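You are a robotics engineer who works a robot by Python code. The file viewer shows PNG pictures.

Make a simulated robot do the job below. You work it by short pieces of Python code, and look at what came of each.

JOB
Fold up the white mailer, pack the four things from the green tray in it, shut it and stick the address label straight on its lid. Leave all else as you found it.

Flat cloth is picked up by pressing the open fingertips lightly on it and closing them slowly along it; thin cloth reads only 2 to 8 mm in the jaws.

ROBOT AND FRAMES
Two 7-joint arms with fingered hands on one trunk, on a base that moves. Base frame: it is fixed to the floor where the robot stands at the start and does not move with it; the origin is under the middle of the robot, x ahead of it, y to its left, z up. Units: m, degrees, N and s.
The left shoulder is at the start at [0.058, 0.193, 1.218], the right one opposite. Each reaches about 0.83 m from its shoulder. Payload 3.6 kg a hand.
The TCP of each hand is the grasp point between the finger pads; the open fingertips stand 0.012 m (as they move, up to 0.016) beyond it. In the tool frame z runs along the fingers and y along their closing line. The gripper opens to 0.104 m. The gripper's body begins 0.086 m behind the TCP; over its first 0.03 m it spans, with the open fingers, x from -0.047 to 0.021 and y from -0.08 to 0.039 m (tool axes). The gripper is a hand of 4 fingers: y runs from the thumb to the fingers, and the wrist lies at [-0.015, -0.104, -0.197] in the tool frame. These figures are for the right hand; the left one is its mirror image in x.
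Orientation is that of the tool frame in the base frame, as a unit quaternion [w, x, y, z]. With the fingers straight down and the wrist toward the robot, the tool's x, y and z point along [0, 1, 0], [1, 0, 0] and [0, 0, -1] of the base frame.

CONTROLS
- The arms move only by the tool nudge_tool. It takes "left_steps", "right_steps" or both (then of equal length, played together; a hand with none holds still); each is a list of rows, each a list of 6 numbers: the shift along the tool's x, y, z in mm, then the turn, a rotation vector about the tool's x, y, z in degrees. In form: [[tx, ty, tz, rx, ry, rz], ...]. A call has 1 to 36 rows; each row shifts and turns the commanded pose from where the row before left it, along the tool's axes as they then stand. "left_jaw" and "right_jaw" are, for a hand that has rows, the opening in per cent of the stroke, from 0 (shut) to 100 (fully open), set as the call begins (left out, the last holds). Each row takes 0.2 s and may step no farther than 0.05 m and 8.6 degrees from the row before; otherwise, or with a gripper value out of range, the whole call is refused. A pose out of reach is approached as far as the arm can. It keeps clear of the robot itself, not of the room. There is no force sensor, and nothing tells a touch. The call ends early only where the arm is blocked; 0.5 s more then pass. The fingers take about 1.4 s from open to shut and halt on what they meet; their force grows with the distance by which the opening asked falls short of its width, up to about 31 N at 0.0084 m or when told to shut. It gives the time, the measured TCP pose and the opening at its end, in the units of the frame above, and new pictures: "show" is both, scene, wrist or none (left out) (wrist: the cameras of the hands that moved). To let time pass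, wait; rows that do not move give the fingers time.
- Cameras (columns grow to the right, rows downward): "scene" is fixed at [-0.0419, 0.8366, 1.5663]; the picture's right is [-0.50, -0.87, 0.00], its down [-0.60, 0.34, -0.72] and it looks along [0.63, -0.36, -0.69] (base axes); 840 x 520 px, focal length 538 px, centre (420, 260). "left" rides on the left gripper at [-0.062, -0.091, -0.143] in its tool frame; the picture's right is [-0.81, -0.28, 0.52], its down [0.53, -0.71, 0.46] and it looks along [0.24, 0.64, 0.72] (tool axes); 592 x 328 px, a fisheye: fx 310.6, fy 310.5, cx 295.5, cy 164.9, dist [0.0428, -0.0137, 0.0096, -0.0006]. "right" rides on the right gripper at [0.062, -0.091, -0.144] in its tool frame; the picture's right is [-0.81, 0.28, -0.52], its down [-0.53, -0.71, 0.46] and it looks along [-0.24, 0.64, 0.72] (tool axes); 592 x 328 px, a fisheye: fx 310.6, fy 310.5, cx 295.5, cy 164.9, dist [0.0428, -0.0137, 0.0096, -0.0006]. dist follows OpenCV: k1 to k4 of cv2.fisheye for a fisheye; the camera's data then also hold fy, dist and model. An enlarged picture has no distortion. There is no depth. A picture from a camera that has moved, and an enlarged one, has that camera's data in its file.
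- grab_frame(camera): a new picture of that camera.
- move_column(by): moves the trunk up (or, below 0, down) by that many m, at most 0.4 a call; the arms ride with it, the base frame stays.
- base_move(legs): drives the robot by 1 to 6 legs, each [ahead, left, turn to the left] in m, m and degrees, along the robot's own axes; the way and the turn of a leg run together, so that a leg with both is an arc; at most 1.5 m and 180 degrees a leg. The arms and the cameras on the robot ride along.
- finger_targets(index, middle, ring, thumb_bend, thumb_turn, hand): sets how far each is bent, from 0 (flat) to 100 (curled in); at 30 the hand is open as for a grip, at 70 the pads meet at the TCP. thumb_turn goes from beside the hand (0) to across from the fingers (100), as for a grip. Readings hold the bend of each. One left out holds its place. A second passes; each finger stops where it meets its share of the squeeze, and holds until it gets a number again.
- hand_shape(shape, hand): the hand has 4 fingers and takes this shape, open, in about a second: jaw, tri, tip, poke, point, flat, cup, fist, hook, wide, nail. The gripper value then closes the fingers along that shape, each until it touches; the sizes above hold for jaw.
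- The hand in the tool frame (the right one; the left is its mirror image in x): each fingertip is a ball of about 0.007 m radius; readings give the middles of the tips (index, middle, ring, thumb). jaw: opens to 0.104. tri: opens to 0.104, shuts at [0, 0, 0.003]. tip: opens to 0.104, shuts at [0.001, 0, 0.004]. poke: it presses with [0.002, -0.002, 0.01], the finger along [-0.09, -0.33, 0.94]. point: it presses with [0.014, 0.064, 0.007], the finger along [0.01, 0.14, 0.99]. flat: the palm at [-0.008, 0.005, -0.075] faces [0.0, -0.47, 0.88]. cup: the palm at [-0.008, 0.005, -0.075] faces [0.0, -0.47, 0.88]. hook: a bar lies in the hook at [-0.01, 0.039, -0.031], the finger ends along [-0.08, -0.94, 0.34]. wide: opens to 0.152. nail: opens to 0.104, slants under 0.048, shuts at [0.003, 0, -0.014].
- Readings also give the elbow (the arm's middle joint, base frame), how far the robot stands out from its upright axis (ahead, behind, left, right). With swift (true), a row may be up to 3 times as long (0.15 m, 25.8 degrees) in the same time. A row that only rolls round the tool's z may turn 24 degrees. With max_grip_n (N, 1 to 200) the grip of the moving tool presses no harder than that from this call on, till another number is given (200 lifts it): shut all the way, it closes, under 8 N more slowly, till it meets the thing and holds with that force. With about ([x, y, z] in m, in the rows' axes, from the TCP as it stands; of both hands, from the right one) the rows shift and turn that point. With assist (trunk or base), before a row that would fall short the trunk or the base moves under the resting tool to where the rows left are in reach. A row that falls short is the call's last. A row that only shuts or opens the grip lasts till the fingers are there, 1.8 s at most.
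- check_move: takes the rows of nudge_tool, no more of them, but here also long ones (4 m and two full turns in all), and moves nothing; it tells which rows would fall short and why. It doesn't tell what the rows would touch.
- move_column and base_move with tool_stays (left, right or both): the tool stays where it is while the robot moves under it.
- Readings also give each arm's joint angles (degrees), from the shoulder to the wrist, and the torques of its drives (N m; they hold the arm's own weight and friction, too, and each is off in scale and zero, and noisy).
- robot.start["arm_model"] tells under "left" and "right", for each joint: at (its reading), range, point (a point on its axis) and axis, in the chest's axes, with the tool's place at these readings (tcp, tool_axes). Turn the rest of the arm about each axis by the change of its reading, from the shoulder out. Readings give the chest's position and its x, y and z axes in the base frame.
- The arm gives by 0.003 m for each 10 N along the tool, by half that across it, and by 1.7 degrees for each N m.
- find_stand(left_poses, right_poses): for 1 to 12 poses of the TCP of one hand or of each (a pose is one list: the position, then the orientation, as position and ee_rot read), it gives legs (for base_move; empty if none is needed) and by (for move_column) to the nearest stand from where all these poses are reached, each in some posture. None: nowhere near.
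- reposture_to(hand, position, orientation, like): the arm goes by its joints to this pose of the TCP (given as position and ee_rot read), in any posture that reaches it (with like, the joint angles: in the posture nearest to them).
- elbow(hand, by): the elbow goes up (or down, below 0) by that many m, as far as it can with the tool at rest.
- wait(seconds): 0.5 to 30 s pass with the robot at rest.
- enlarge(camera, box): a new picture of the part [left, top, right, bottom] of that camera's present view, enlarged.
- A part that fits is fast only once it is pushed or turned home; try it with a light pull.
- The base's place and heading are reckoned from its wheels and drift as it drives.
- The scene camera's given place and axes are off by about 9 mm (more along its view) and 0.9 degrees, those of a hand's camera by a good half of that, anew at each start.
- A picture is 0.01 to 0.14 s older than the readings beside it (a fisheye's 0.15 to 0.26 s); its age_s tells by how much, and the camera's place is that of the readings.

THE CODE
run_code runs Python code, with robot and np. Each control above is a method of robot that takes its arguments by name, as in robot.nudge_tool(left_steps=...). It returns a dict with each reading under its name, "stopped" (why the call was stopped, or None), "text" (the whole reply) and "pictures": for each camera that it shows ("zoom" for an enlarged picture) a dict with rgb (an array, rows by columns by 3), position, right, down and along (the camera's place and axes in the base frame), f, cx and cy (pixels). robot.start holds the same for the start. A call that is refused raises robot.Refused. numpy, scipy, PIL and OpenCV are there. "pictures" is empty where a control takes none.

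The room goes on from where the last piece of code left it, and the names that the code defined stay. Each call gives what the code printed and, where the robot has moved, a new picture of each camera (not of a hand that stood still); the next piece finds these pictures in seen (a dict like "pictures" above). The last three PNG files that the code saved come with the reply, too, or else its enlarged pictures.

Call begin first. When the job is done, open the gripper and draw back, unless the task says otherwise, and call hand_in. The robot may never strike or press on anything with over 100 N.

Request:
begin()

```text
The code runs in /workdir/runs/start0.
time: 0.0
left_position: [0.2987, 0.3934, 1.0242]
left_ee_rot: [0.0, 0.707, 0.707, 0.001]
left_width: 0.1036
left_shape: jaw
left_bend: [30.0, 30.0, 30.0, 30.0, 97.0]
left_fingertips: [[-0.0056, 0.058, 0.003], [0.0105, 0.0583, 0.0034], [0.0279, 0.0596, -0.0002], [0.0003, -0.0592, 0.0018]]
left_joint angles: [-5.9, 45.9, 59.9, 141.4, 70.1, -94.9, 10.7]
left_joint torques: [1.44, 8.93, 4.22, 1.74, -0.09, 0.66, 0.0]
left_elbow: [-0.0262, 0.4329, 1.0367]
right_position: [0.419, 0.0309, 0.9782]
right_ee_rot: [0.001, 0.707, 0.707, 0.001]
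right_width: 0.1035
right_shape: jaw
right_bend: [30.0, 30.0, 30.0, 30.0, 97.0]
right_fingertips: [[0.0063, 0.0586, 0.0032], [-0.0119, 0.0588, 0.0038], [-0.0278, 0.0596, 0.0], [0.0006, -0.0594, 0.0024]]
right_joint angles: [40.6, -17.8, -35.0, 124.2, -28.1, -114.1, 17.9]
right_joint torques: [8.63, -5.96, -0.32, 3.98, -0.22, 0.56, 0.0]
right_elbow: [0.1686, -0.0818, 0.9445]
trunk travel left (down, up): [-0.447, 0.089]
robot x, y, heading: [0.0026, -0.0008, -0.0]
stands out: [0.495, 0.26, 0.506, 0.26]
chest position: [0.0409, 0.0004, 1.2254]
chest axes: [[0.9167, 0.0, -0.3995], [0.0, 1.0, 0.0], [0.3995, 0.0, 0.9167]]
at 0 s; pictures: scene, right, left
```

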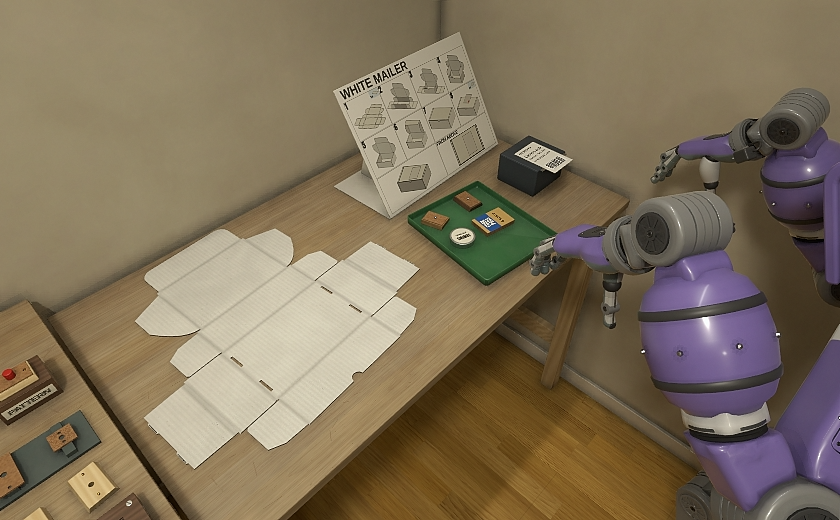

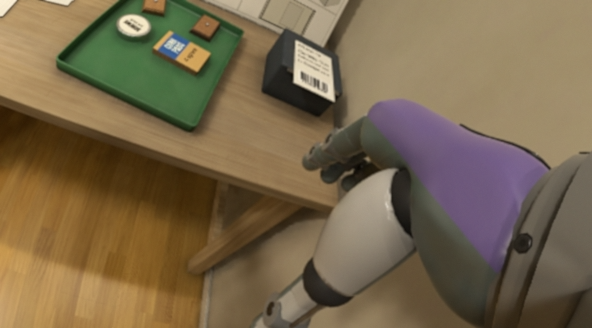

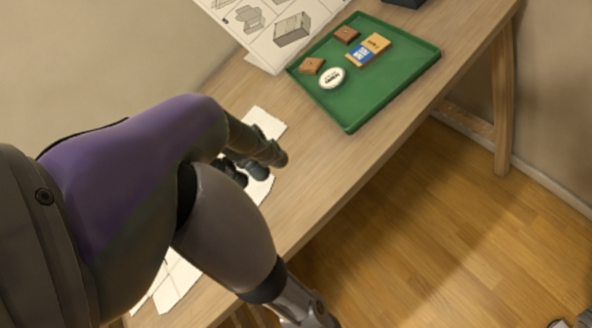

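```python
import pprint
s=robot.start
for k,v in s.items():
    if k!='pictures': print(k, v)
for k,v in s['pictures'].items():
    print(k,{a:b for a,b in v.items() if a!='rgb'})
r=robot.enlarge(camera='scene',box=[325,25,505,225])
print({a:b for a,b in r['pictures']['zoom'].items() if a!='rgb'}, r['pictures']['zoom']['rgb'].shape)
r=robot.enlarge(camera='scene',box=[120,210,430,480])
r=robot.enlarge(camera='scene',box=[400,120,590,295])
```

```text
stopped None
text time: 0.0
left_position: [0.2987, 0.3934, 1.0242]
left_ee_rot: [0.0, 0.707, 0.707, 0.001]
left_width: 0.1036
left_shape: jaw
left_bend: [30.0, 30.0, 30.0, 30.0, 97.0]
left_fingertips: [[-0.0056, 0.058, 0.003], [0.0105, 0.0583, 0.0034], [0.0279, 0.0596, -0.0002], [0.0003, -0.0592, 0.0018]]
left_joint angles: [-5.9, 45.9, 59.9, 141.4, 70.1, -94.9, 10.7]
left_joint torques: [1.44, 8.93, 4.22, 1.74, -0.09, 0.66, 0.0]
left_elbow: [-0.0262, 0.4329, 1.0367]
right_position: [0.419, 0.0309, 0.9782]
right_ee_rot: [0.001, 0.707, 0.707, 0.001]
right_width: 0.1035
right_shape: jaw
right_bend: [30.0, 30.0, 30.0, 30.0, 97.0]
right_fingertips: [[0.0063, 0.0586, 0.0032], [-0.0119, 0.0588, 0.0038], [-0.0278, 0.0596, 0.0], [0.0006, -0.0594, 0.0024]]
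right_joint angles: [40.6, -17.8, -35.0, 124.2, -28.1, -114.1, 17.9]
right_joint torques: [8.63, -5.96, -0.32, 3.98, -0.22, 0.56, 0.0]
right_elbow: [0.1686, -0.0818, 0.9445]
trunk travel left (down, up): [-0.447, 0.089]
robot x, y, heading: [0.0026, -0.0008, -0.0]
stands out: [0.495, 0.26, 0.506, 0.26]
chest position: [0.0409, 0.0004, 1.2254]
chest axes: [[0.9167, 0.0, -0.3995], [0.0, 1.0, 0.0], [0.3995, 0.0, 0.9167]]
time 0.0
left_position [0.2987, 0.3934, 1.0242]
left_ee_rot [0.0, 0.707, 0.707, 0.001]
left_width 0.1036
left_shape jaw
left_bend [30.0, 30.0, 30.0, 30.0, 97.0]
left_fingertips [[-0.0056, 0.058, 0.003], [0.0105, 0.0583, 0.0034], [0.0279, 0.0596, -0.0002], [0.0003, -0.0592, 0.0018]]
left_joint angles [-5.9, 45.9, 59.9, 141.4, 70.1, -94.9, 10.7]
left_joint torques [1.44, 8.93, 4.22, 1.74, -0.09, 0.66, 0.0]
left_elbow [-0.0262, 0.4329, 1.0367]
right_position [0.419, 0.0309, 0.9782]
right_ee_rot [0.001, 0.707, 0.707, 0.001]
right_width 0.1035
right_shape jaw
right_bend [30.0, 30.0, 30.0, 30.0, 97.0]
right_fingertips [[0.0063, 0.0586, 0.0032], [-0.0119, 0.0588, 0.0038], [-0.0278, 0.0596, 0.0], [0.0006, -0.0594, 0.0024]]
right_joint angles [40.6, -17.8, -35.0, 124.2, -28.1, -114.1, 17.9]
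right_joint torques [8.63, -5.96, -0.32, 3.98, -0.22, 0.56, 0.0]
right_elbow [0.1686, -0.0818, 0.9445]
trunk travel left (down, up) [-0.447, 0.089]
robot x, y, heading [0.0026, -0.0008, -0.0]
stands out [0.495, 0.26, 0.506, 0.26]
chest position [0.0409, 0.0004, 1.2254]
chest axes [[0.9167, 0.0, -0.3995], [0.0, 1.0, 0.0], [0.3995, 0.0, 0.9167]]
arm_model {'left': {'at': [-5.9, 45.85, 59.91, 141.38, 70.11, -94.9, 10.67], 'range': [[-66.0, 170.0], [-23.0, 147.0], [-147.0, 147.0], [2.0, 144.0], [-164.0, 164.0], [-115.0, 115.0], [-172.0, 172.0]], 'point': [[0.02, 0.1246, 0.0], [0.02, 0.1926, 0.0], [0.0133, 0.2598, -0.0649], [0.0141, 0.4341, -0.1997], [0.0631, 0.4438, -0.1169], [0.1428, 0.4077, 0.0583], [0.1907, 0.4077, 0.0312]], 'axis': [[0.0, -1.0, 0.0], [0.9947, 0.0, -0.1028], [0.0716, -0.7175, 0.6928], [0.8237, -0.3492, -0.4468], [-0.407, 0.1845, -0.8946], [-0.091, -0.9827, -0.1613], [-0.8708, 0.0, 0.4917]], 'slides': [False, False, False, False, False, False, False], 'tcp': [0.3173, 0.3927, -0.0808], 'tool_axes': [[0.0, 1.0, 0.0001], [0.9167, 0.0, 0.3995], [0.3995, 0.0001, -0.9167]]}, 'right': {'at': [40.61, -17.76, -35.03, 124.15, -28.14, -114.06, 17.93], 'range': [[-66.0, 170.0], [-23.0, 147.0], [-147.0, 147.0], [2.0, 144.0], [-164.0, 164.0], [-115.0, 115.0], [-172.0, 172.0]], 'point': [[0.02, -0.1246, 0.0], [0.02, -0.1926, 0.0], [0.078, -0.1641, -0.0677], [0.2282, -0.0815, -0.2062], [0.2581, -0.0393, -0.1245], [0.2722, 0.0158, 0.0629], [0.3201, 0.0158, 0.0359]], 'axis': [[0.0, -1.0, 0.0], [-0.7592, 0.0, -0.6509], [0.6198, 0.3051, -0.723], [0.5984, -0.7798, 0.184], [0.0721, 0.2811, 0.957], [0.1514, -0.9514, 0.2681], [0.8708, 0.0, -0.4917]], 'slides': [False, False, False, False, False, False, False], 'tcp': [0.4468, 0.0308, -0.0762], 'tool_axes': [[0.0, 1.0, 0.0001], [0.9167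, 0.0, 0.3996], [0.3996, 0.0001, -0.9167]]}}
scene {'position': array([-0.0419,  0.8366,  1.5663]), 'right': array([-0.4951, -0.8688,  0.    ]), 'down': array([-0.6017,  0.3429, -0.7214]), 'along': array([ 0.6267, -0.3572, -0.6926]), 'f': 538.4, 'cx': 420.0, 'cy': 260.0, 'age_s': 0.073}
right {'position': array([0.3288, 0.093 , 1.1212]), 'right': array([ 0.2751, -0.8107,  0.5168]), 'down': array([-0.7137, -0.5325, -0.4552]), 'along': array([ 0.6442, -0.2435, -0.7251]), 'f': 310.6, 'cx': 295.5, 'cy': 164.9, 'fy': 310.5, 'dist': array([ 0.0428, -0.0137,  0.0096, -0.0006]), 'model': 'fisheye', 'age_s': 0.155}
left {'position': array([0.2076, 0.33  , 1.1676]), 'right': array([-0.2765, -0.8096, -0.5177]), 'down': array([-0.7126,  0.5341, -0.4549]), 'along': array([ 0.6449,  0.2432, -0.7246]), 'f': 310.6, 'cx': 295.5, 'cy': 164.9, 'fy': 310.5, 'dist': array([ 0.0428, -0.0137,  0.0096, -0.0006]), 'model': 'fisheye', 'age_s': 0.218}
{'position': array([-0.0419,  0.8366,  1.5663]), 'right': array([-0.4951, -0.8688,  0.    ]), 'down': array([-0.6017,  0.3429, -0.7214]), 'along': array([ 0.6267, -0.3572, -0.6926]), 'f': 1399.9, 'cx': 433.0, 'cy': 611.0, 'age_s': 0.073} (520, 840, 3)
at 0 s; pictures: 002_zoom.png, 003_zoom.png, 004_zoom.png
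```

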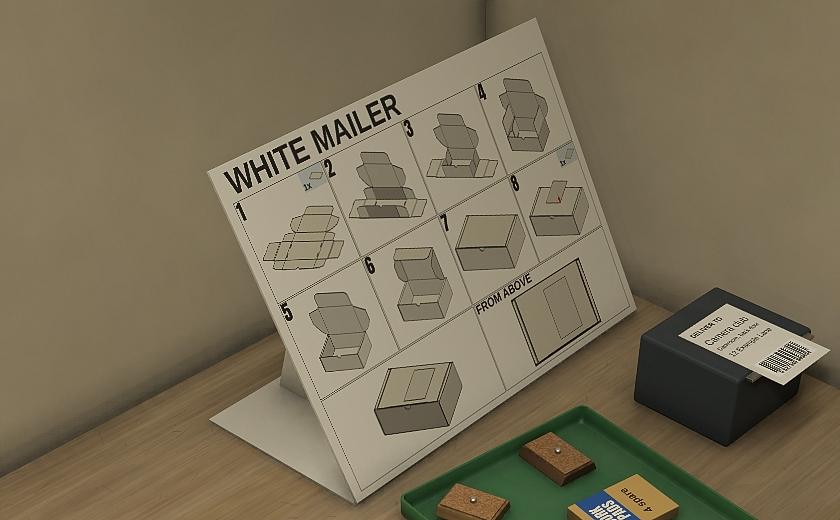

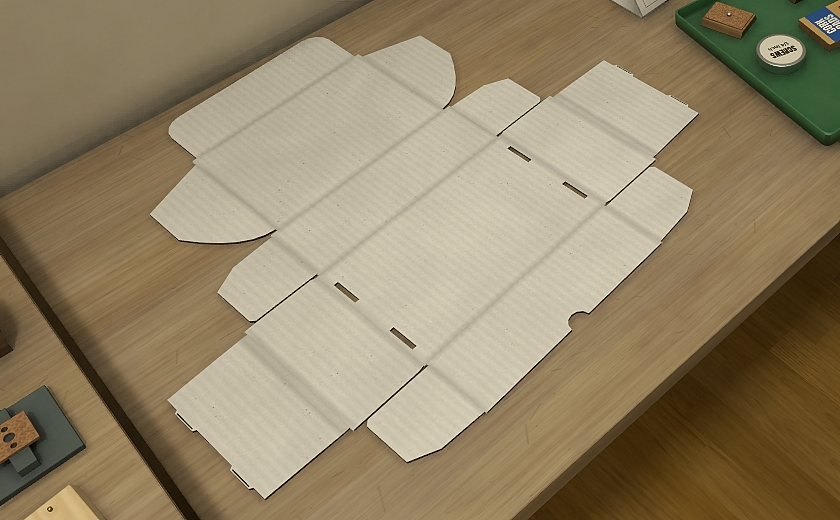

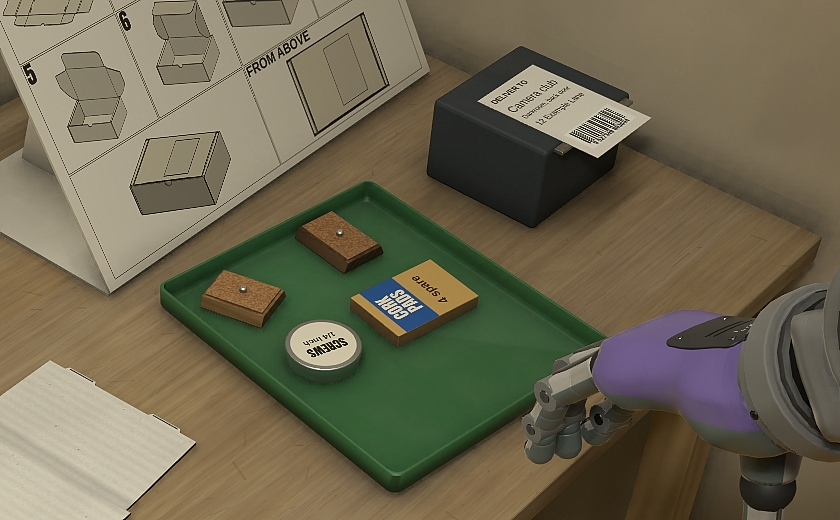

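```python
import cv2
from PIL import Image
def save(name,img):
    Image.fromarray(img).save(name)
ims=[]
for box in [[335,80,425,140],[395,45,485,105],[350,115,440,175],[410,85,500,145],[385,120,500,200]]:
    r=robot.enlarge(camera='scene',box=box)
    ims.append(r['pictures']['zoom']['rgb'])
save('a.png',np.vstack([ims[0],ims[1]]))
save('b.png',np.vstack([ims[2],ims[3]]))
save('c.png',ims[4])
```

```text
at 0 s; pictures: a.png, b.png, c.png
```

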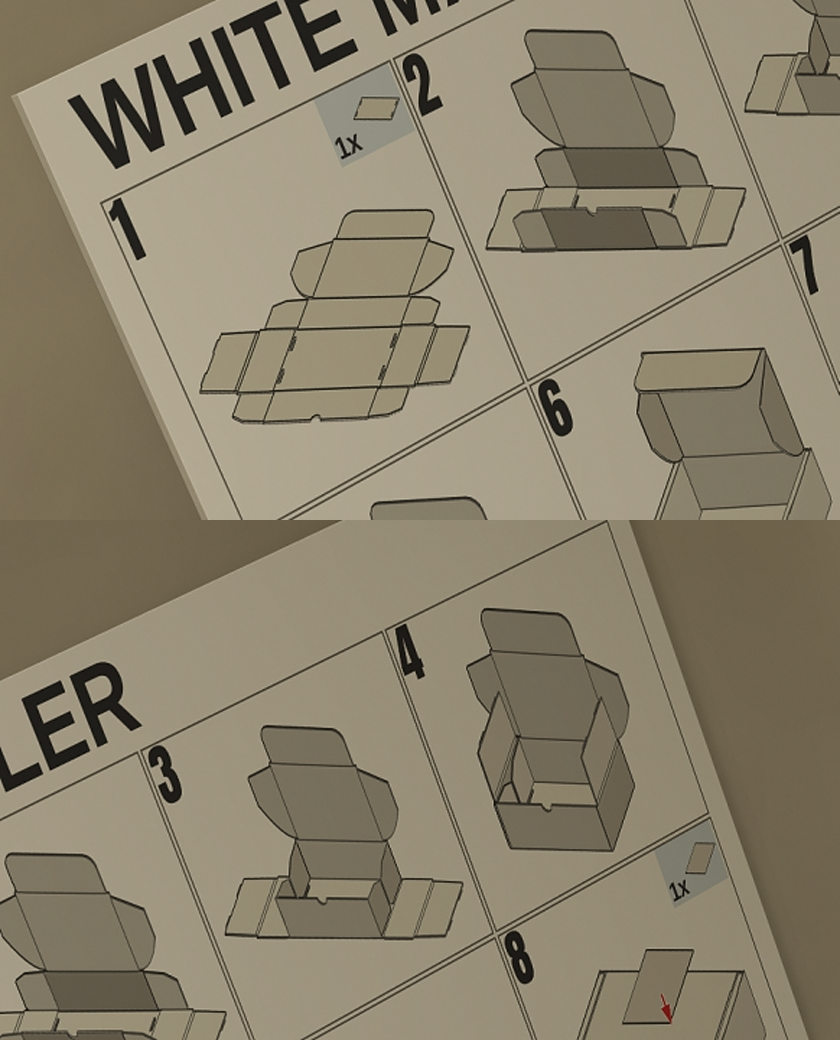

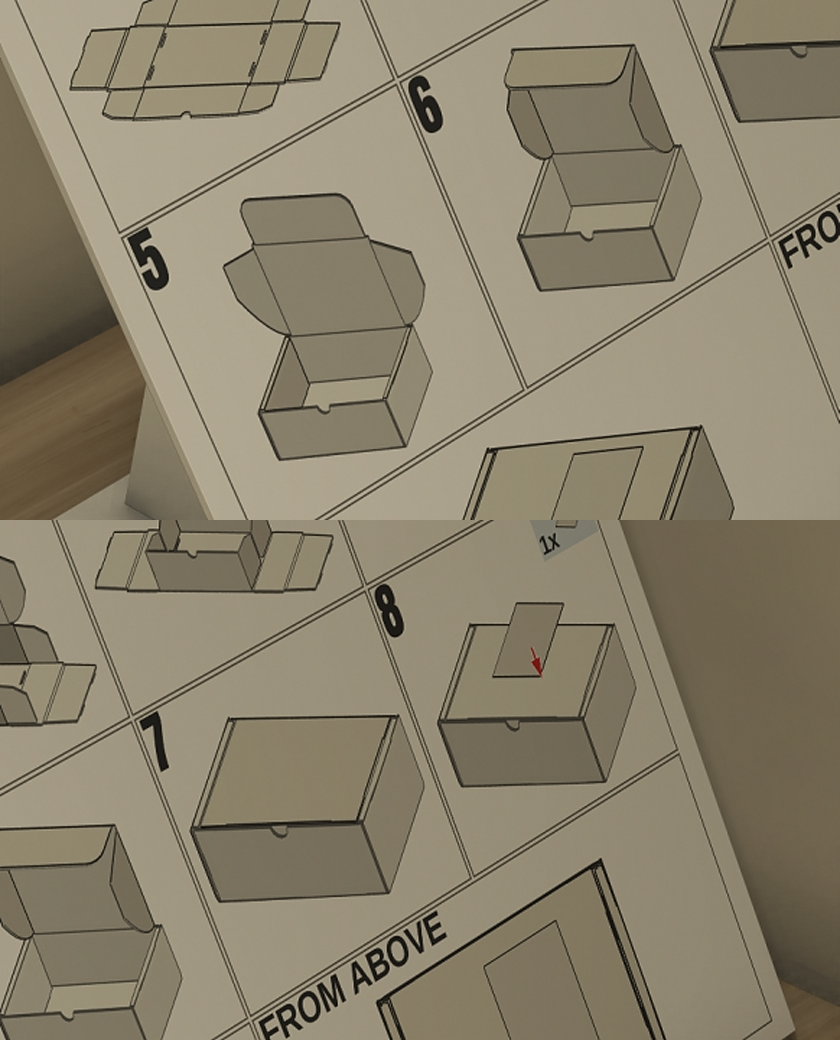

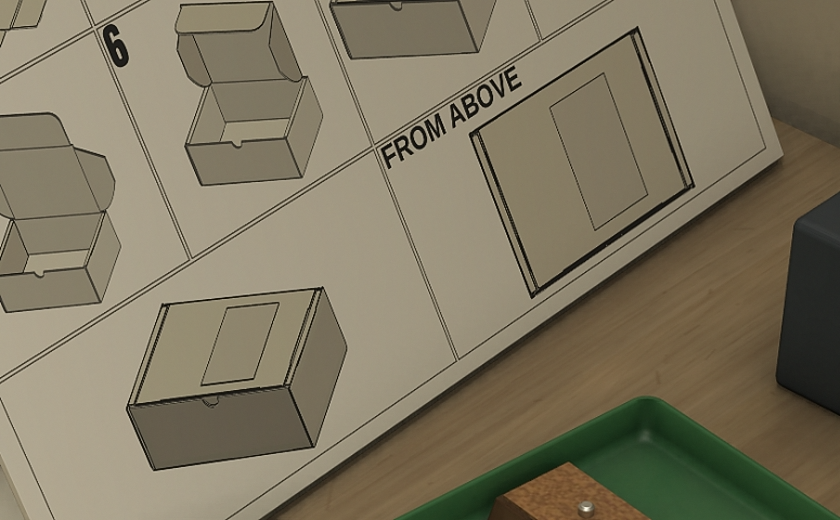

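```python
from scipy.spatial.transform import Rotation as Rot, Slerp
np.set_printoptions(precision=4,suppress=True,linewidth=160)
def ray(c,u,v):
    if c.get('model')=='fisheye':
        K=np.array([[c['f'],0,c['cx']],[0,c['fy'],c['cy']],[0,0,1.]])
        p=cv2.fisheye.undistortPoints(np.array([[[u,v]]],float),K,np.array(c['dist'],float).reshape(4,1))[0,0]
        x,y=p
    else:
        x=(u-c['cx'])/c['f']; y=(v-c['cy'])/c.get('fy',c['f'])
    d=x*np.array(c['right'])+y*np.array(c['down'])+np.array(c['along'])
    return np.array(c['position']),d/np.linalg.norm(d)
def proj(c,P):
    P=np.atleast_2d(np.array(P,float))-np.array(c['position'])
    X=P@np.array(c['right']);Y=P@np.array(c['down']);Z=P@np.array(c['along'])
    if c.get('model')=='fisheye':
        rr=np.hypot(X,Y)+1e-12; th=np.arctan2(rr,Z); k=c['dist']
        td=th*(1+k[0]*th**2+k[1]*th**4+k[2]*th**6+k[3]*th**8)
        return np.c_[c['cx']+c['f']*td*X/rr,c['cy']+c['fy']*td*Y/rr]
    return np.c_[c['cx']+c['f']*X/Z,c['cy']+c.get('fy',c['f'])*Y/Z]
def onz(c,u,v,z):
    o,d=ray(c,u,v); return o+d*(z-o[2])/d[2]
def tri(obs):
    A=np.zeros((3,3));b=np.zeros(3);L=[]
    for c,u,v in obs:
        o,d=ray(c,u,v);M=np.eye(3)-np.outer(d,d);A+=M;b+=M@o;L.append((M,o))
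    p=np.linalg.solve(A,b)
    return p,[round(float(np.linalg.norm(M@(p-o))),4) for M,o in L]
P0=s['pictures']
print(tri([(P0['scene'],461,235),(P0['right'],133,25),(P0['left'],332,77)]))
print(tri([(P0['scene'],435,217),(P0['left'],311,65)]))
print(tri([(P0['scene'],467,199),(P0['right'],206,25),(P0['left'],347,33)]))
print(tri([(P0['scene'],486,283),(P0['right'],58,63),(P0['left'],349,132)]))
print(tri([(P0['scene'],419,267),(P0['left'],287,125)]))
print(tri([(P0['scene'],371,241),(P0['left'],256,105)]))
print(tri([(P0['scene'],629,200),(P0['right'],335,207)]))
```

```text
(array([0.6877, 0.3194, 0.7847]), [0.0031, 0.0026, 0.0047])
(array([0.7551, 0.3436, 0.7943]), [0.0049, 0.0049])
(array([0.7925, 0.2351, 0.782 ]), [0.0035, 0.0023, 0.0055])
(array([0.5505, 0.3486, 0.7768]), [0.0034, 0.0031, 0.0043])
(array([0.6477, 0.4457, 0.7837]), [0.001, 0.001])
(array([0.7716, 0.496 , 0.7797]), [0.0026, 0.0026])
(array([ 0.6043, -0.1066,  0.7786]), [0.0007, 0.0007])
at 0 s; pictures: none, as the robot has not moved
```

```python
def ortho(c,z,xr,yr,res=0.001,grid=0.05,img=None):
    # image: up = +x, left = +y
    xs=np.arange(xr[1],xr[0],-res); ys=np.arange(yr[1],yr[0],-res)
    X,Y=np.meshgrid(xs,ys,indexing='ij')
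    uv=proj(c,np.c_[X.ravel(),Y.ravel(),np.full(X.size,z)]).astype(np.float32)
    out=cv2.remap(c['rgb'] if img is None else img,uv[:,0].reshape(X.shape),uv[:,1].reshape(X.shape),cv2.INTER_CUBIC)
    out=np.ascontiguousarray(out)
    if grid:
        ov=out.copy()
        for x in np.arange(np.ceil(xr[0]/grid)*grid,xr[1],grid):
            i=int(round((xr[1]-x)/res)); cv2.line(ov,(0,i),(out.shape[1],i),(0,0,255),1); cv2.putText(out,'%.2f'%x,(2,i-2),0,0.4,(255,255,0),1);cv2.putText(ov,'%.2f'%x,(2,i-2),0,0.4,(255,255,0),1)
        for y in np.arange(np.ceil(yr[0]/grid)*grid,yr[1],grid):
            j=int(round((yr[1]-y)/res)); cv2.line(ov,(j,0),(j,out.shape[0]),(0,0,255),1); cv2.putText(out,'%.2f'%y,(j+2,12),0,0.4,(255,255,0),1);cv2.putText(ov,'%.2f'%y,(j+2,12),0,0.4,(255,255,0),1)
        out=cv2.addWeighted(out,0.7,ov,0.3,0)
    return out
z=robot.enlarge(camera='scene',box=[120,210,430,480])['pictures']['zoom']
save('a.png',ortho(z,0.778,(0.45,1.1),(0.38,1.13),res=0.0007))
save('b.png',ortho(P0['scene'],0.776,(0.3,1.3),(-0.2,1.4),res=0.0013,grid=0.1))
```

```text
at 0 s; pictures: a.png, b.png
```

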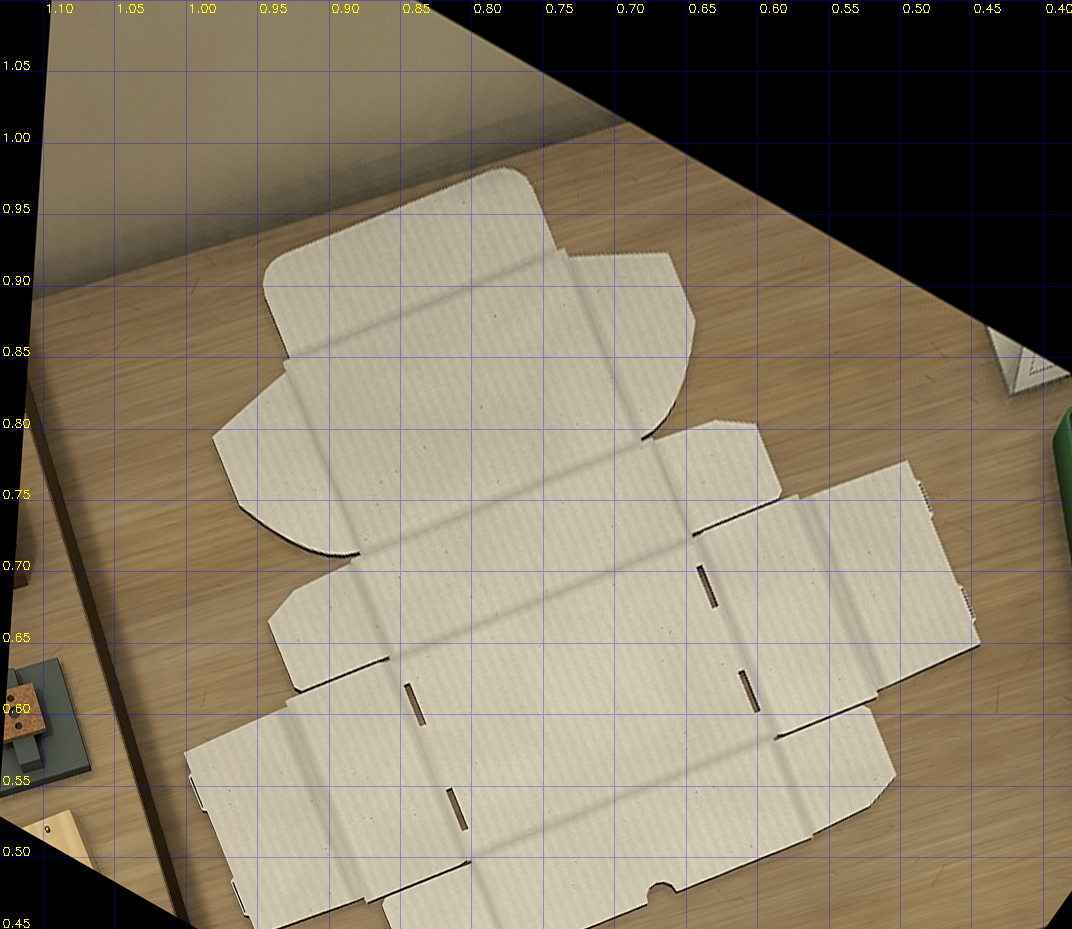

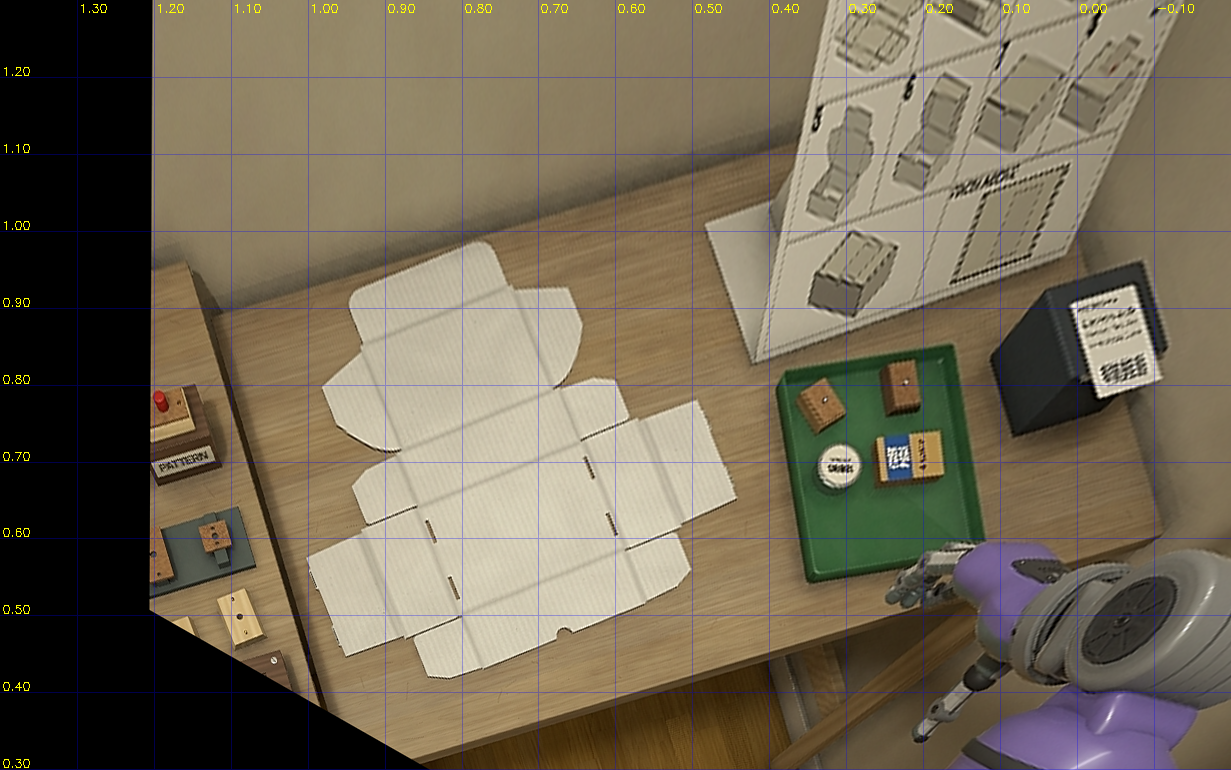

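```python
ST={}
def q2R(q): return Rot.from_quat([q[1],q[2],q[3],q[0]]).as_matrix()
def R2q(R):
    q=Rot.from_matrix(R).as_quat(); return [float(q[3]),float(q[0]),float(q[1]),float(q[2])]
def upd(r):
    for k,v in r.items():
        if k not in('pictures','text'): ST[k]=v
    return r
upd(s)
def meas(h): return np.array(ST[h+'_position'],float),q2R(ST[h+'_ee_rot'])
CMD={h:meas(h) for h in('left','right')}
def sync(*hs):
    for h in (hs or ('left','right')): CMD[h]=meas(h)
def Rz(a): return Rot.from_euler('z',a,degrees=True).as_matrix()
def Ry(a): return Rot.from_euler('y',a,degrees=True).as_matrix()
def Rx(a): return Rot.from_euler('x',a,degrees=True).as_matrix()
RD=np.array([[0,1,0],[1,0,0],[0,0,-1.]]).T
def nsteps(a,b,ds,da):
    d=np.linalg.norm(b[0]-a[0]); ang=np.degrees(Rot.from_matrix(a[1].T@b[1]).magnitude())
    return max(1,int(np.ceil(d/ds-1e-6)),int(np.ceil(ang/da-1e-6)))
def interp(a,b,n):
    rv=Rot.from_matrix(a[1].T@b[1]).as_rotvec()
    return [(a[0]+(b[0]-a[0])*i/n,a[1]@Rot.from_rotvec(rv*i/n).as_matrix()) for i in range(1,n+1)]
def rows_of(a,poses):
    out=[]
    for b in poses:
        t=a[1].T@(b[0]-a[0])*1000; rv=np.degrees(Rot.from_matrix(a[1].T@b[1]).as_rotvec())
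        out.append([float(x) for x in np.r_[t,rv]]); a=b
    return out
def expand(paths,ds,da):
    hs=list(paths); n=max(len(paths[h]) for h in hs)
    cur={h:CMD[h] for h in hs}; seq={h:[] for h in hs}
    for i in range(n):
        tg={h:paths[h][min(i,len(paths[h])-1)] for h in hs}
        tg={h:(np.array(tg[h][0],float),tg[h][1]) for h in hs}
        k=max(nsteps(cur[h],tg[h],ds,da) for h in hs)
        for h in hs: seq[h]+=interp(cur[h],tg[h],k); cur[h]=tg[h]
    return seq
def err(h):
    m=meas(h);c=CMD[h]
    return (m[0]-c[0])*1000,np.degrees(Rot.from_matrix(m[1]@c[1].T).as_rotvec())
def mv(L=None,R=None,ds=0.04,da=8,lj=None,rj=None,quiet=False,**kw):
    paths={}
    for h,p in(('left',L),('right',R)):
        if p is not None: paths[h]=[p] if isinstance(p,tuple) else p
    seq=expand(paths,ds,da); n=len(next(iter(seq.values()))); r=None
    for i in range(0,n,36):
        a={}
        for h in seq:
            a[h+'_steps']=rows_of(CMD[h],seq[h][i:i+36])
            j=lj if h=='left' else rj
            if j is not None and i==0: a[h+'_jaw']=j
        r=upd(robot.nudge_tool(**a,**kw))
        for h in seq: CMD[h]=seq[h][i:i+36][-1]
        if r['stopped']:
            print('STOPPED',r['stopped']); 
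            for h in seq: print(h,'err',*err(h))
            sync(*seq); raise RuntimeError('stopped')
    if not quiet:
        for h in seq: print(h,meas(h)[0],'err',*[np.round(e,1) for e in err(h)],'w',ST[h+'_width'],'J',ST[h+'_joint angles'])
    return r
def chk(L=None,R=None):
    a={}
    for h,p in(('left',L),('right',R)):
        if p is not None:
            p=[p] if isinstance(p,tuple) else p
            a[h+'_steps']=rows_of(CMD[h],[(np.array(x[0],float),x[1]) for x in p])
    r=robot.check_move(**a); print(r['text'][:900]); return r
def grab(c): return robot.grab_frame(camera=c)['pictures'][c]
p,Rl=CMD['left']
r=chk(L=(p+[0,0.03,0.03],Rz(70)@Rl))
```

```text
left hand would fall short: row 1 (row 1: joint 4 at its end (1 is at the shoulder); short by 0.034 m and 58.0 degrees; the last pose is in reach with the trunk moved by -0.05 m; with assist the robot looks for a place from which the rows are in reach)
left fingertips at the last pose, as now bent (base frame): [[0.324, 0.475, 1.052], [0.308, 0.482, 1.051], [0.293, 0.489, 1.055], [0.278, 0.367, 1.053]]
at 0 s; pictures: scene
```

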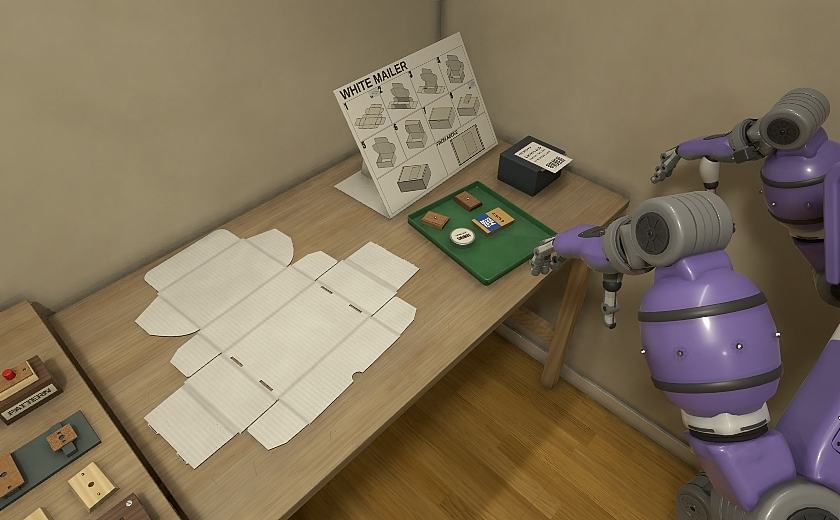

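```python
AM=s['arm_model']
def chest(): return np.array(ST['chest position'],float),np.array(ST['chest axes'],float).T
def fk(h,q,ch=None,full=False):
    m=AM[h]; cp,cR=ch or chest()
    R=np.eye(3);t=np.zeros(3);pts=[];axs=[]
    for i in range(7):
        a=np.array(m['axis'][i]);a=a/np.linalg.norm(a);p=np.array(m['point'][i])
        pts.append(cp+cR@(R@p+t));axs.append(cR@R@a)
        Ri=Rot.from_rotvec(a*np.radians(q[i]-m['at'][i])).as_matrix()
        t=R@(p-Ri@p)+t;R=R@Ri
    P=cp+cR@(R@np.array(m['tcp'])+t);RR=cR@R@np.array(m['tool_axes']).T
    return (P,RR,np.array(pts),np.array(axs)) if full else (P,RR)
from scipy.optimize import least_squares
def ik(h,pose,q0=None,ch=None,w=0.0005):
    m=AM[h];rg=np.array(m['range']);q0=np.array(ST[h+'_joint angles'] if q0 is None else q0,float)
    q=np.clip(q0,rg[:,0]+2,rg[:,1]-2)
    for it in range(150):
        P,R,pts,axs=fk(h,q,ch,True)
        e=np.r_[pose[0]-P,0.3*Rot.from_matrix(pose[1]@R.T).as_rotvec()]
        if np.linalg.norm(e)<3e-4: break
        J=np.vstack([np.cross(axs,P-pts).T,0.3*axs.T])
        free=np.ones(7)
        for _ in range(3):
            Jf=J*free
            dq=np.degrees(Jf.T@np.linalg.solve(Jf@Jf.T+1e-4*np.eye(6),e))
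            bad=((q+dq>rg[:,1]-2)&(q>=rg[:,1]-2.01))|((q+dq<rg[:,0]+2)&(q<=rg[:,0]+2.01))
            if not bad.any(): break
            free[bad]=0
        dq*=min(1,15/max(1e-9,np.abs(dq).max()))
        q=np.clip(q+dq,rg[:,0]+2,rg[:,1]-2)
    return q,float(np.linalg.norm(e))
for h in('left','right'): print(fk(h,ST[h+'_joint angles']))
r=chk(L=(np.array([0.36,0.62,1.05]),Rz(70)@Rl))
print(ik('left',(np.array([0.36,0.62,1.05]),Rz(70)@Rl)))
```

```text
(array([0.2996, 0.393 , 1.0247]), array([[ 0.0003,  0.9999,  0.    ],
       [ 1.    , -0.0003,  0.0008],
       [ 0.0008,  0.    , -0.9999]]))
(array([0.4198, 0.0313, 0.9773]), array([[-0.0005,  1.    , -0.0004],
       [ 1.    ,  0.0005,  0.0013],
       [ 0.0013, -0.0004, -1.    ]]))
every row is in reach
left fingertips at the last pose, as now bent (base frame): [[0.385, 0.672, 1.047], [0.37, 0.679, 1.046], [0.354, 0.685, 1.05], [0.34, 0.564, 1.048]]
(array([  3.9177,  69.7974,  44.2335, 103.2504,  40.4198, -98.9879,  57.8465]), 1.3964135058117385e-05)
at 0 s; pictures: scene
```

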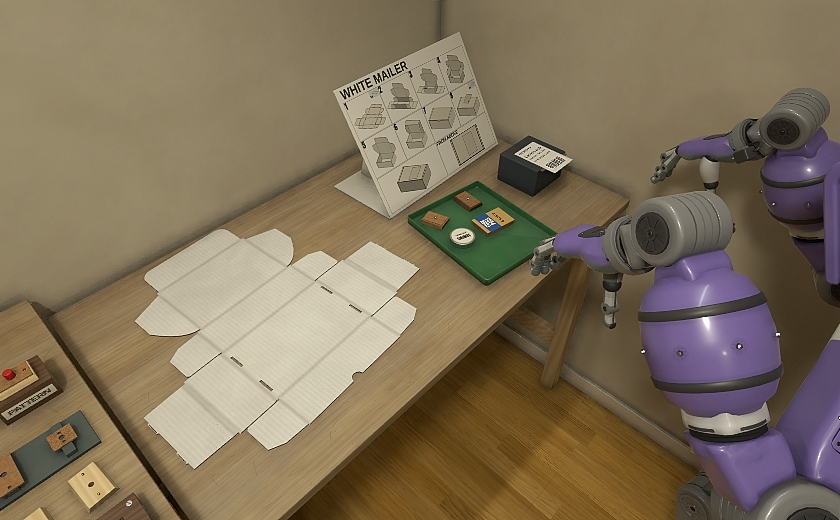

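```python
r=mv(L=(np.array([0.36,0.62,1.05]),Rz(70)@Rl))
print(ST['chest position'],ST['chest axes'])
```

```text
left [0.3603 0.6203 1.0474] err [ 0.3  0.3 -2.6] [-0.1 -0.   0.1] w 0.1036 J [5.6, 69.4, 42.8, 102.8, 39.7, -98.9, 57.5]
[0.0408, 0.0003, 1.2254] [[0.9167, 0.0, -0.3995], [0.0, 1.0, 0.0001], [0.3995, -0.0001, 0.9167]]
at 2 s; pictures: scene, left
```

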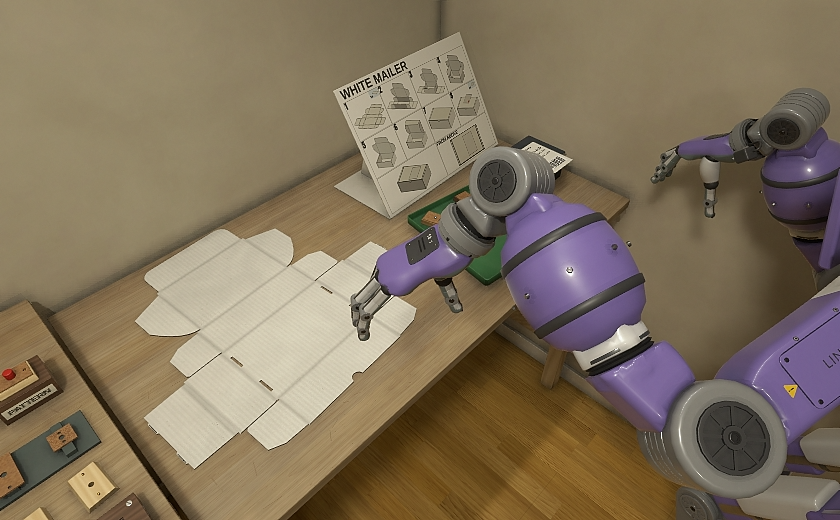

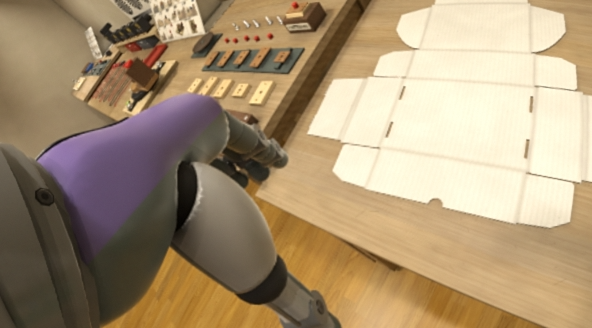

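```python
r=mv(L=(np.array([0.38,0.33,1.03]),Rl),R=(np.array([0.38,-0.22,1.0]),CMD['right'][1]))
r=upd(robot.base_move(legs=[[0.0,0.5,0],[0.088,0.016,21]]))
print(r['text']);sync()
```

```text
left [0.368  0.4591 1.0365] err [-12.  129.1   6.5] [-0.2  0.1 31.2] w 0.1036 J [1.4, 61.4, 45.3, 129.4, 52.2, -95.6, 42.1]
right [ 0.4004 -0.0789  0.9862] err [ 20.4 141.1 -13.8] [0. 0. 0.] w 0.1035 J [34.6, -20.9, -15.6, 140.1, -28.2, -115.4, -7.1]
time: 10.2
left_position: [0.2687, 1.0875, 1.0371]
left_ee_rot: [0.001, 0.327, 0.945, -0.001]
left_width: 0.1036
left_shape: jaw
left_bend: [30.0, 30.0, 30.0, 30.0, 97.0]
left_fingertips: [[-0.0056, 0.058, 0.003], [0.0105, 0.0583, 0.0034], [0.0279, 0.0596, -0.0002], [0.0003, -0.0592, 0.0018]]
left_joint angles: [1.4, 61.5, 45.3, 129.4, 52.3, -95.6, 42.1]
left_joint torques: [3.92, 11.22, 5.56, 1.91, -0.46, 0.48, 0.06]
left_elbow: [-0.0538, 0.9807, 1.0897]
right_position: [0.4883, 0.5954, 0.9844]
right_ee_rot: [0.0, 0.569, 0.822, 0.0]
right_width: 0.1035
right_shape: jaw
right_bend: [30.0, 30.0, 30.0, 30.0, 97.0]
right_fingertips: [[0.0063, 0.0586, 0.0032], [-0.0119, 0.0588, 0.0038], [-0.0278, 0.0596, 0.0], [0.0006, -0.0594, 0.0024]]
right_joint angles: [34.6, -20.9, -15.7, 140.1, -28.2, -115.5, -7.1]
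right_joint torques: [7.2, -4.78, -1.23, 3.54, 0.23, 0.62, 0.02]
right_elbow: [0.2434, 0.507, 0.941]
trunk travel left (down, up): [-0.447, 0.089]
robot x, y, heading: [0.0835, 0.5314, 20.4]
stands out: [0.477, 0.26, 0.547, 0.262]
chest position: [0.1235, 0.5423, 1.2247]
chest axes: [[0.8578, 0.323, -0.3997], [-0.3524, 0.9358, -0.0001], [0.374, 0.1409, 0.9166]]
at 10 s; pictures: scene, right, left
```

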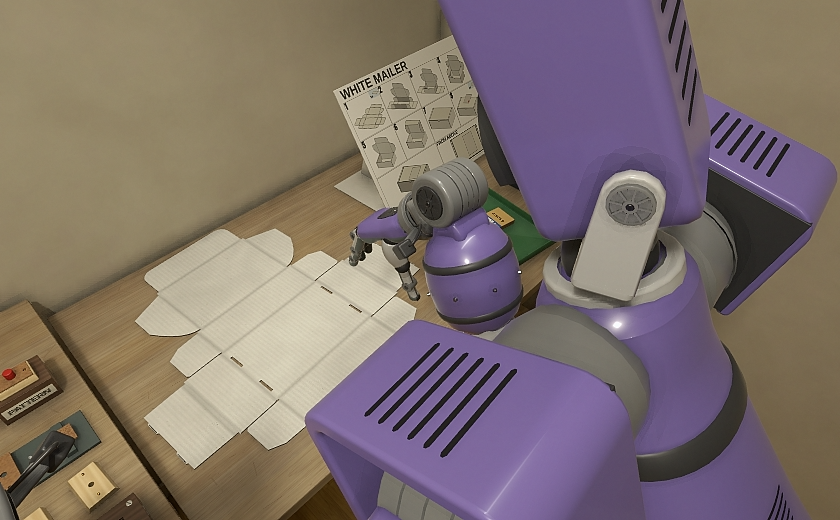

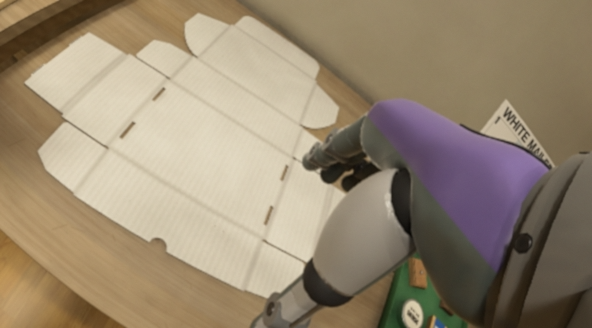

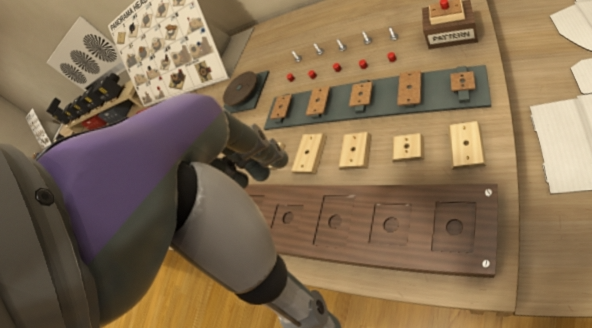

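```python
def mv(L=None,R=None,ds=0.04,da=8,lj=None,rj=None,quiet=False,**kw):
    paths={}
    for h,p in(('left',L),('right',R)):
        if p is not None: paths[h]=[p] if isinstance(p,tuple) else p
    seq=expand(paths,ds,da); n=len(next(iter(seq.values()))); r=None
    for i in range(0,n,36):
        a={}
        for h in seq:
            a[h+'_steps']=rows_of(CMD[h],seq[h][i:i+36])
            j=lj if h=='left' else rj
            if j is not None and i==0: a[h+'_jaw']=j
        r=upd(robot.nudge_tool(**a,**kw))
        for h in seq: CMD[h]=seq[h][i:i+36][-1]
        extra=[l for l in r['text'].split('\n') if l.split(':')[0] not in r]
        if extra: print('NOTE',extra)
        bad=any(np.linalg.norm(err(h)[0])>12 or np.linalg.norm(err(h)[1])>5 for h in seq)
        if r['stopped'] or bad or any('short' in l for l in extra):
            print('STOPPED',r['stopped']); 
            for h in seq: print(h,'err',*err(h),ST[h+'_joint angles'])
            sync(*seq); raise RuntimeError('stopped')
    if not quiet:
        for h in seq: print(h,'W',toW(meas(h)[0]),'err',*[np.round(e,1) for e in err(h)],'w',ST[h+'_width'],'J',ST[h+'_joint angles'])
    return r
WO=np.array([0.61,0.725,0.775]);WA=22.0
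def toW(p): return (np.array(p)-WO)@Rz(WA)
def W(a,b,z): return WO+Rz(WA)@np.array([a,b,z],float)
def orthoW(c,z,ar,br,res=0.0006,grid=0.05):
    xs=np.arange(ar[1],ar[0],-res); ys=np.arange(br[1],br[0],-res)
    X,Y=np.meshgrid(xs,ys,indexing='ij')
    P=WO+np.c_[X.ravel(),Y.ravel(),np.full(X.size,z)]@Rz(WA).T
    uv=proj(c,P).astype(np.float32)
    uv[(P-c['position'])@c['along']<0.01]=-100
    out=np.ascontiguousarray(cv2.remap(c['rgb'],uv[:,0].reshape(X.shape),uv[:,1].reshape(X.shape),cv2.INTER_CUBIC))
    if grid:
        ov=out.copy()
        for x in np.arange(np.ceil(ar[0]/grid)*grid,ar[1],grid):
            i=int(round((ar[1]-x)/res)); cv2.line(ov,(0,i),(out.shape[1],i),(0,0,255),1)
        for y in np.arange(np.ceil(br[0]/grid)*grid,br[1],grid):
            j=int(round((br[1]-y)/res)); cv2.line(ov,(j,0),(j,out.shape[0]),(0,0,255),1)
        out=cv2.addWeighted(out,0.75,ov,0.25,0)
        for x in np.arange(np.ceil(ar[0]/grid)*grid,ar[1],grid):
            cv2.putText(out,'%d'%round(x*1000),(2,int(round((ar[1]-x)/res))-2),0,0.4,(255,0,0),1)
        for y in np.arange(np.ceil(br[0]/grid)*grid,br[1],grid):
            cv2.putText(out,'%d'%round(y*1000),(int(round((br[1]-y)/res))+2,12),0,0.4,(255,0,0),1)
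    return out
def zoom(cam,box): return robot.enlarge(camera=cam,box=box)['pictures']['zoom']
zr=zoom('right',[10,0,350,310])
print({a:b for a,b in zr.items() if a!='rgb'},zr['rgb'].shape)
save('a.png',zr['rgb'])
save('b.png',orthoW(zr,0.003,(-0.2,0.4),(-0.32,0.32)))
```

```text
{'position': array([0.383 , 0.622 , 1.1291]), 'right': array([ 0.5424, -0.6615,  0.5179]), 'down': array([-0.4791, -0.7499, -0.4562]), 'along': array([ 0.6901, -0.0006, -0.7237]), 'f': 368.7, 'cx': 520.5, 'cy': 317.9, 'age_s': 0.172} (592, 592, 3)
at 10 s; pictures: a.png, b.png
```

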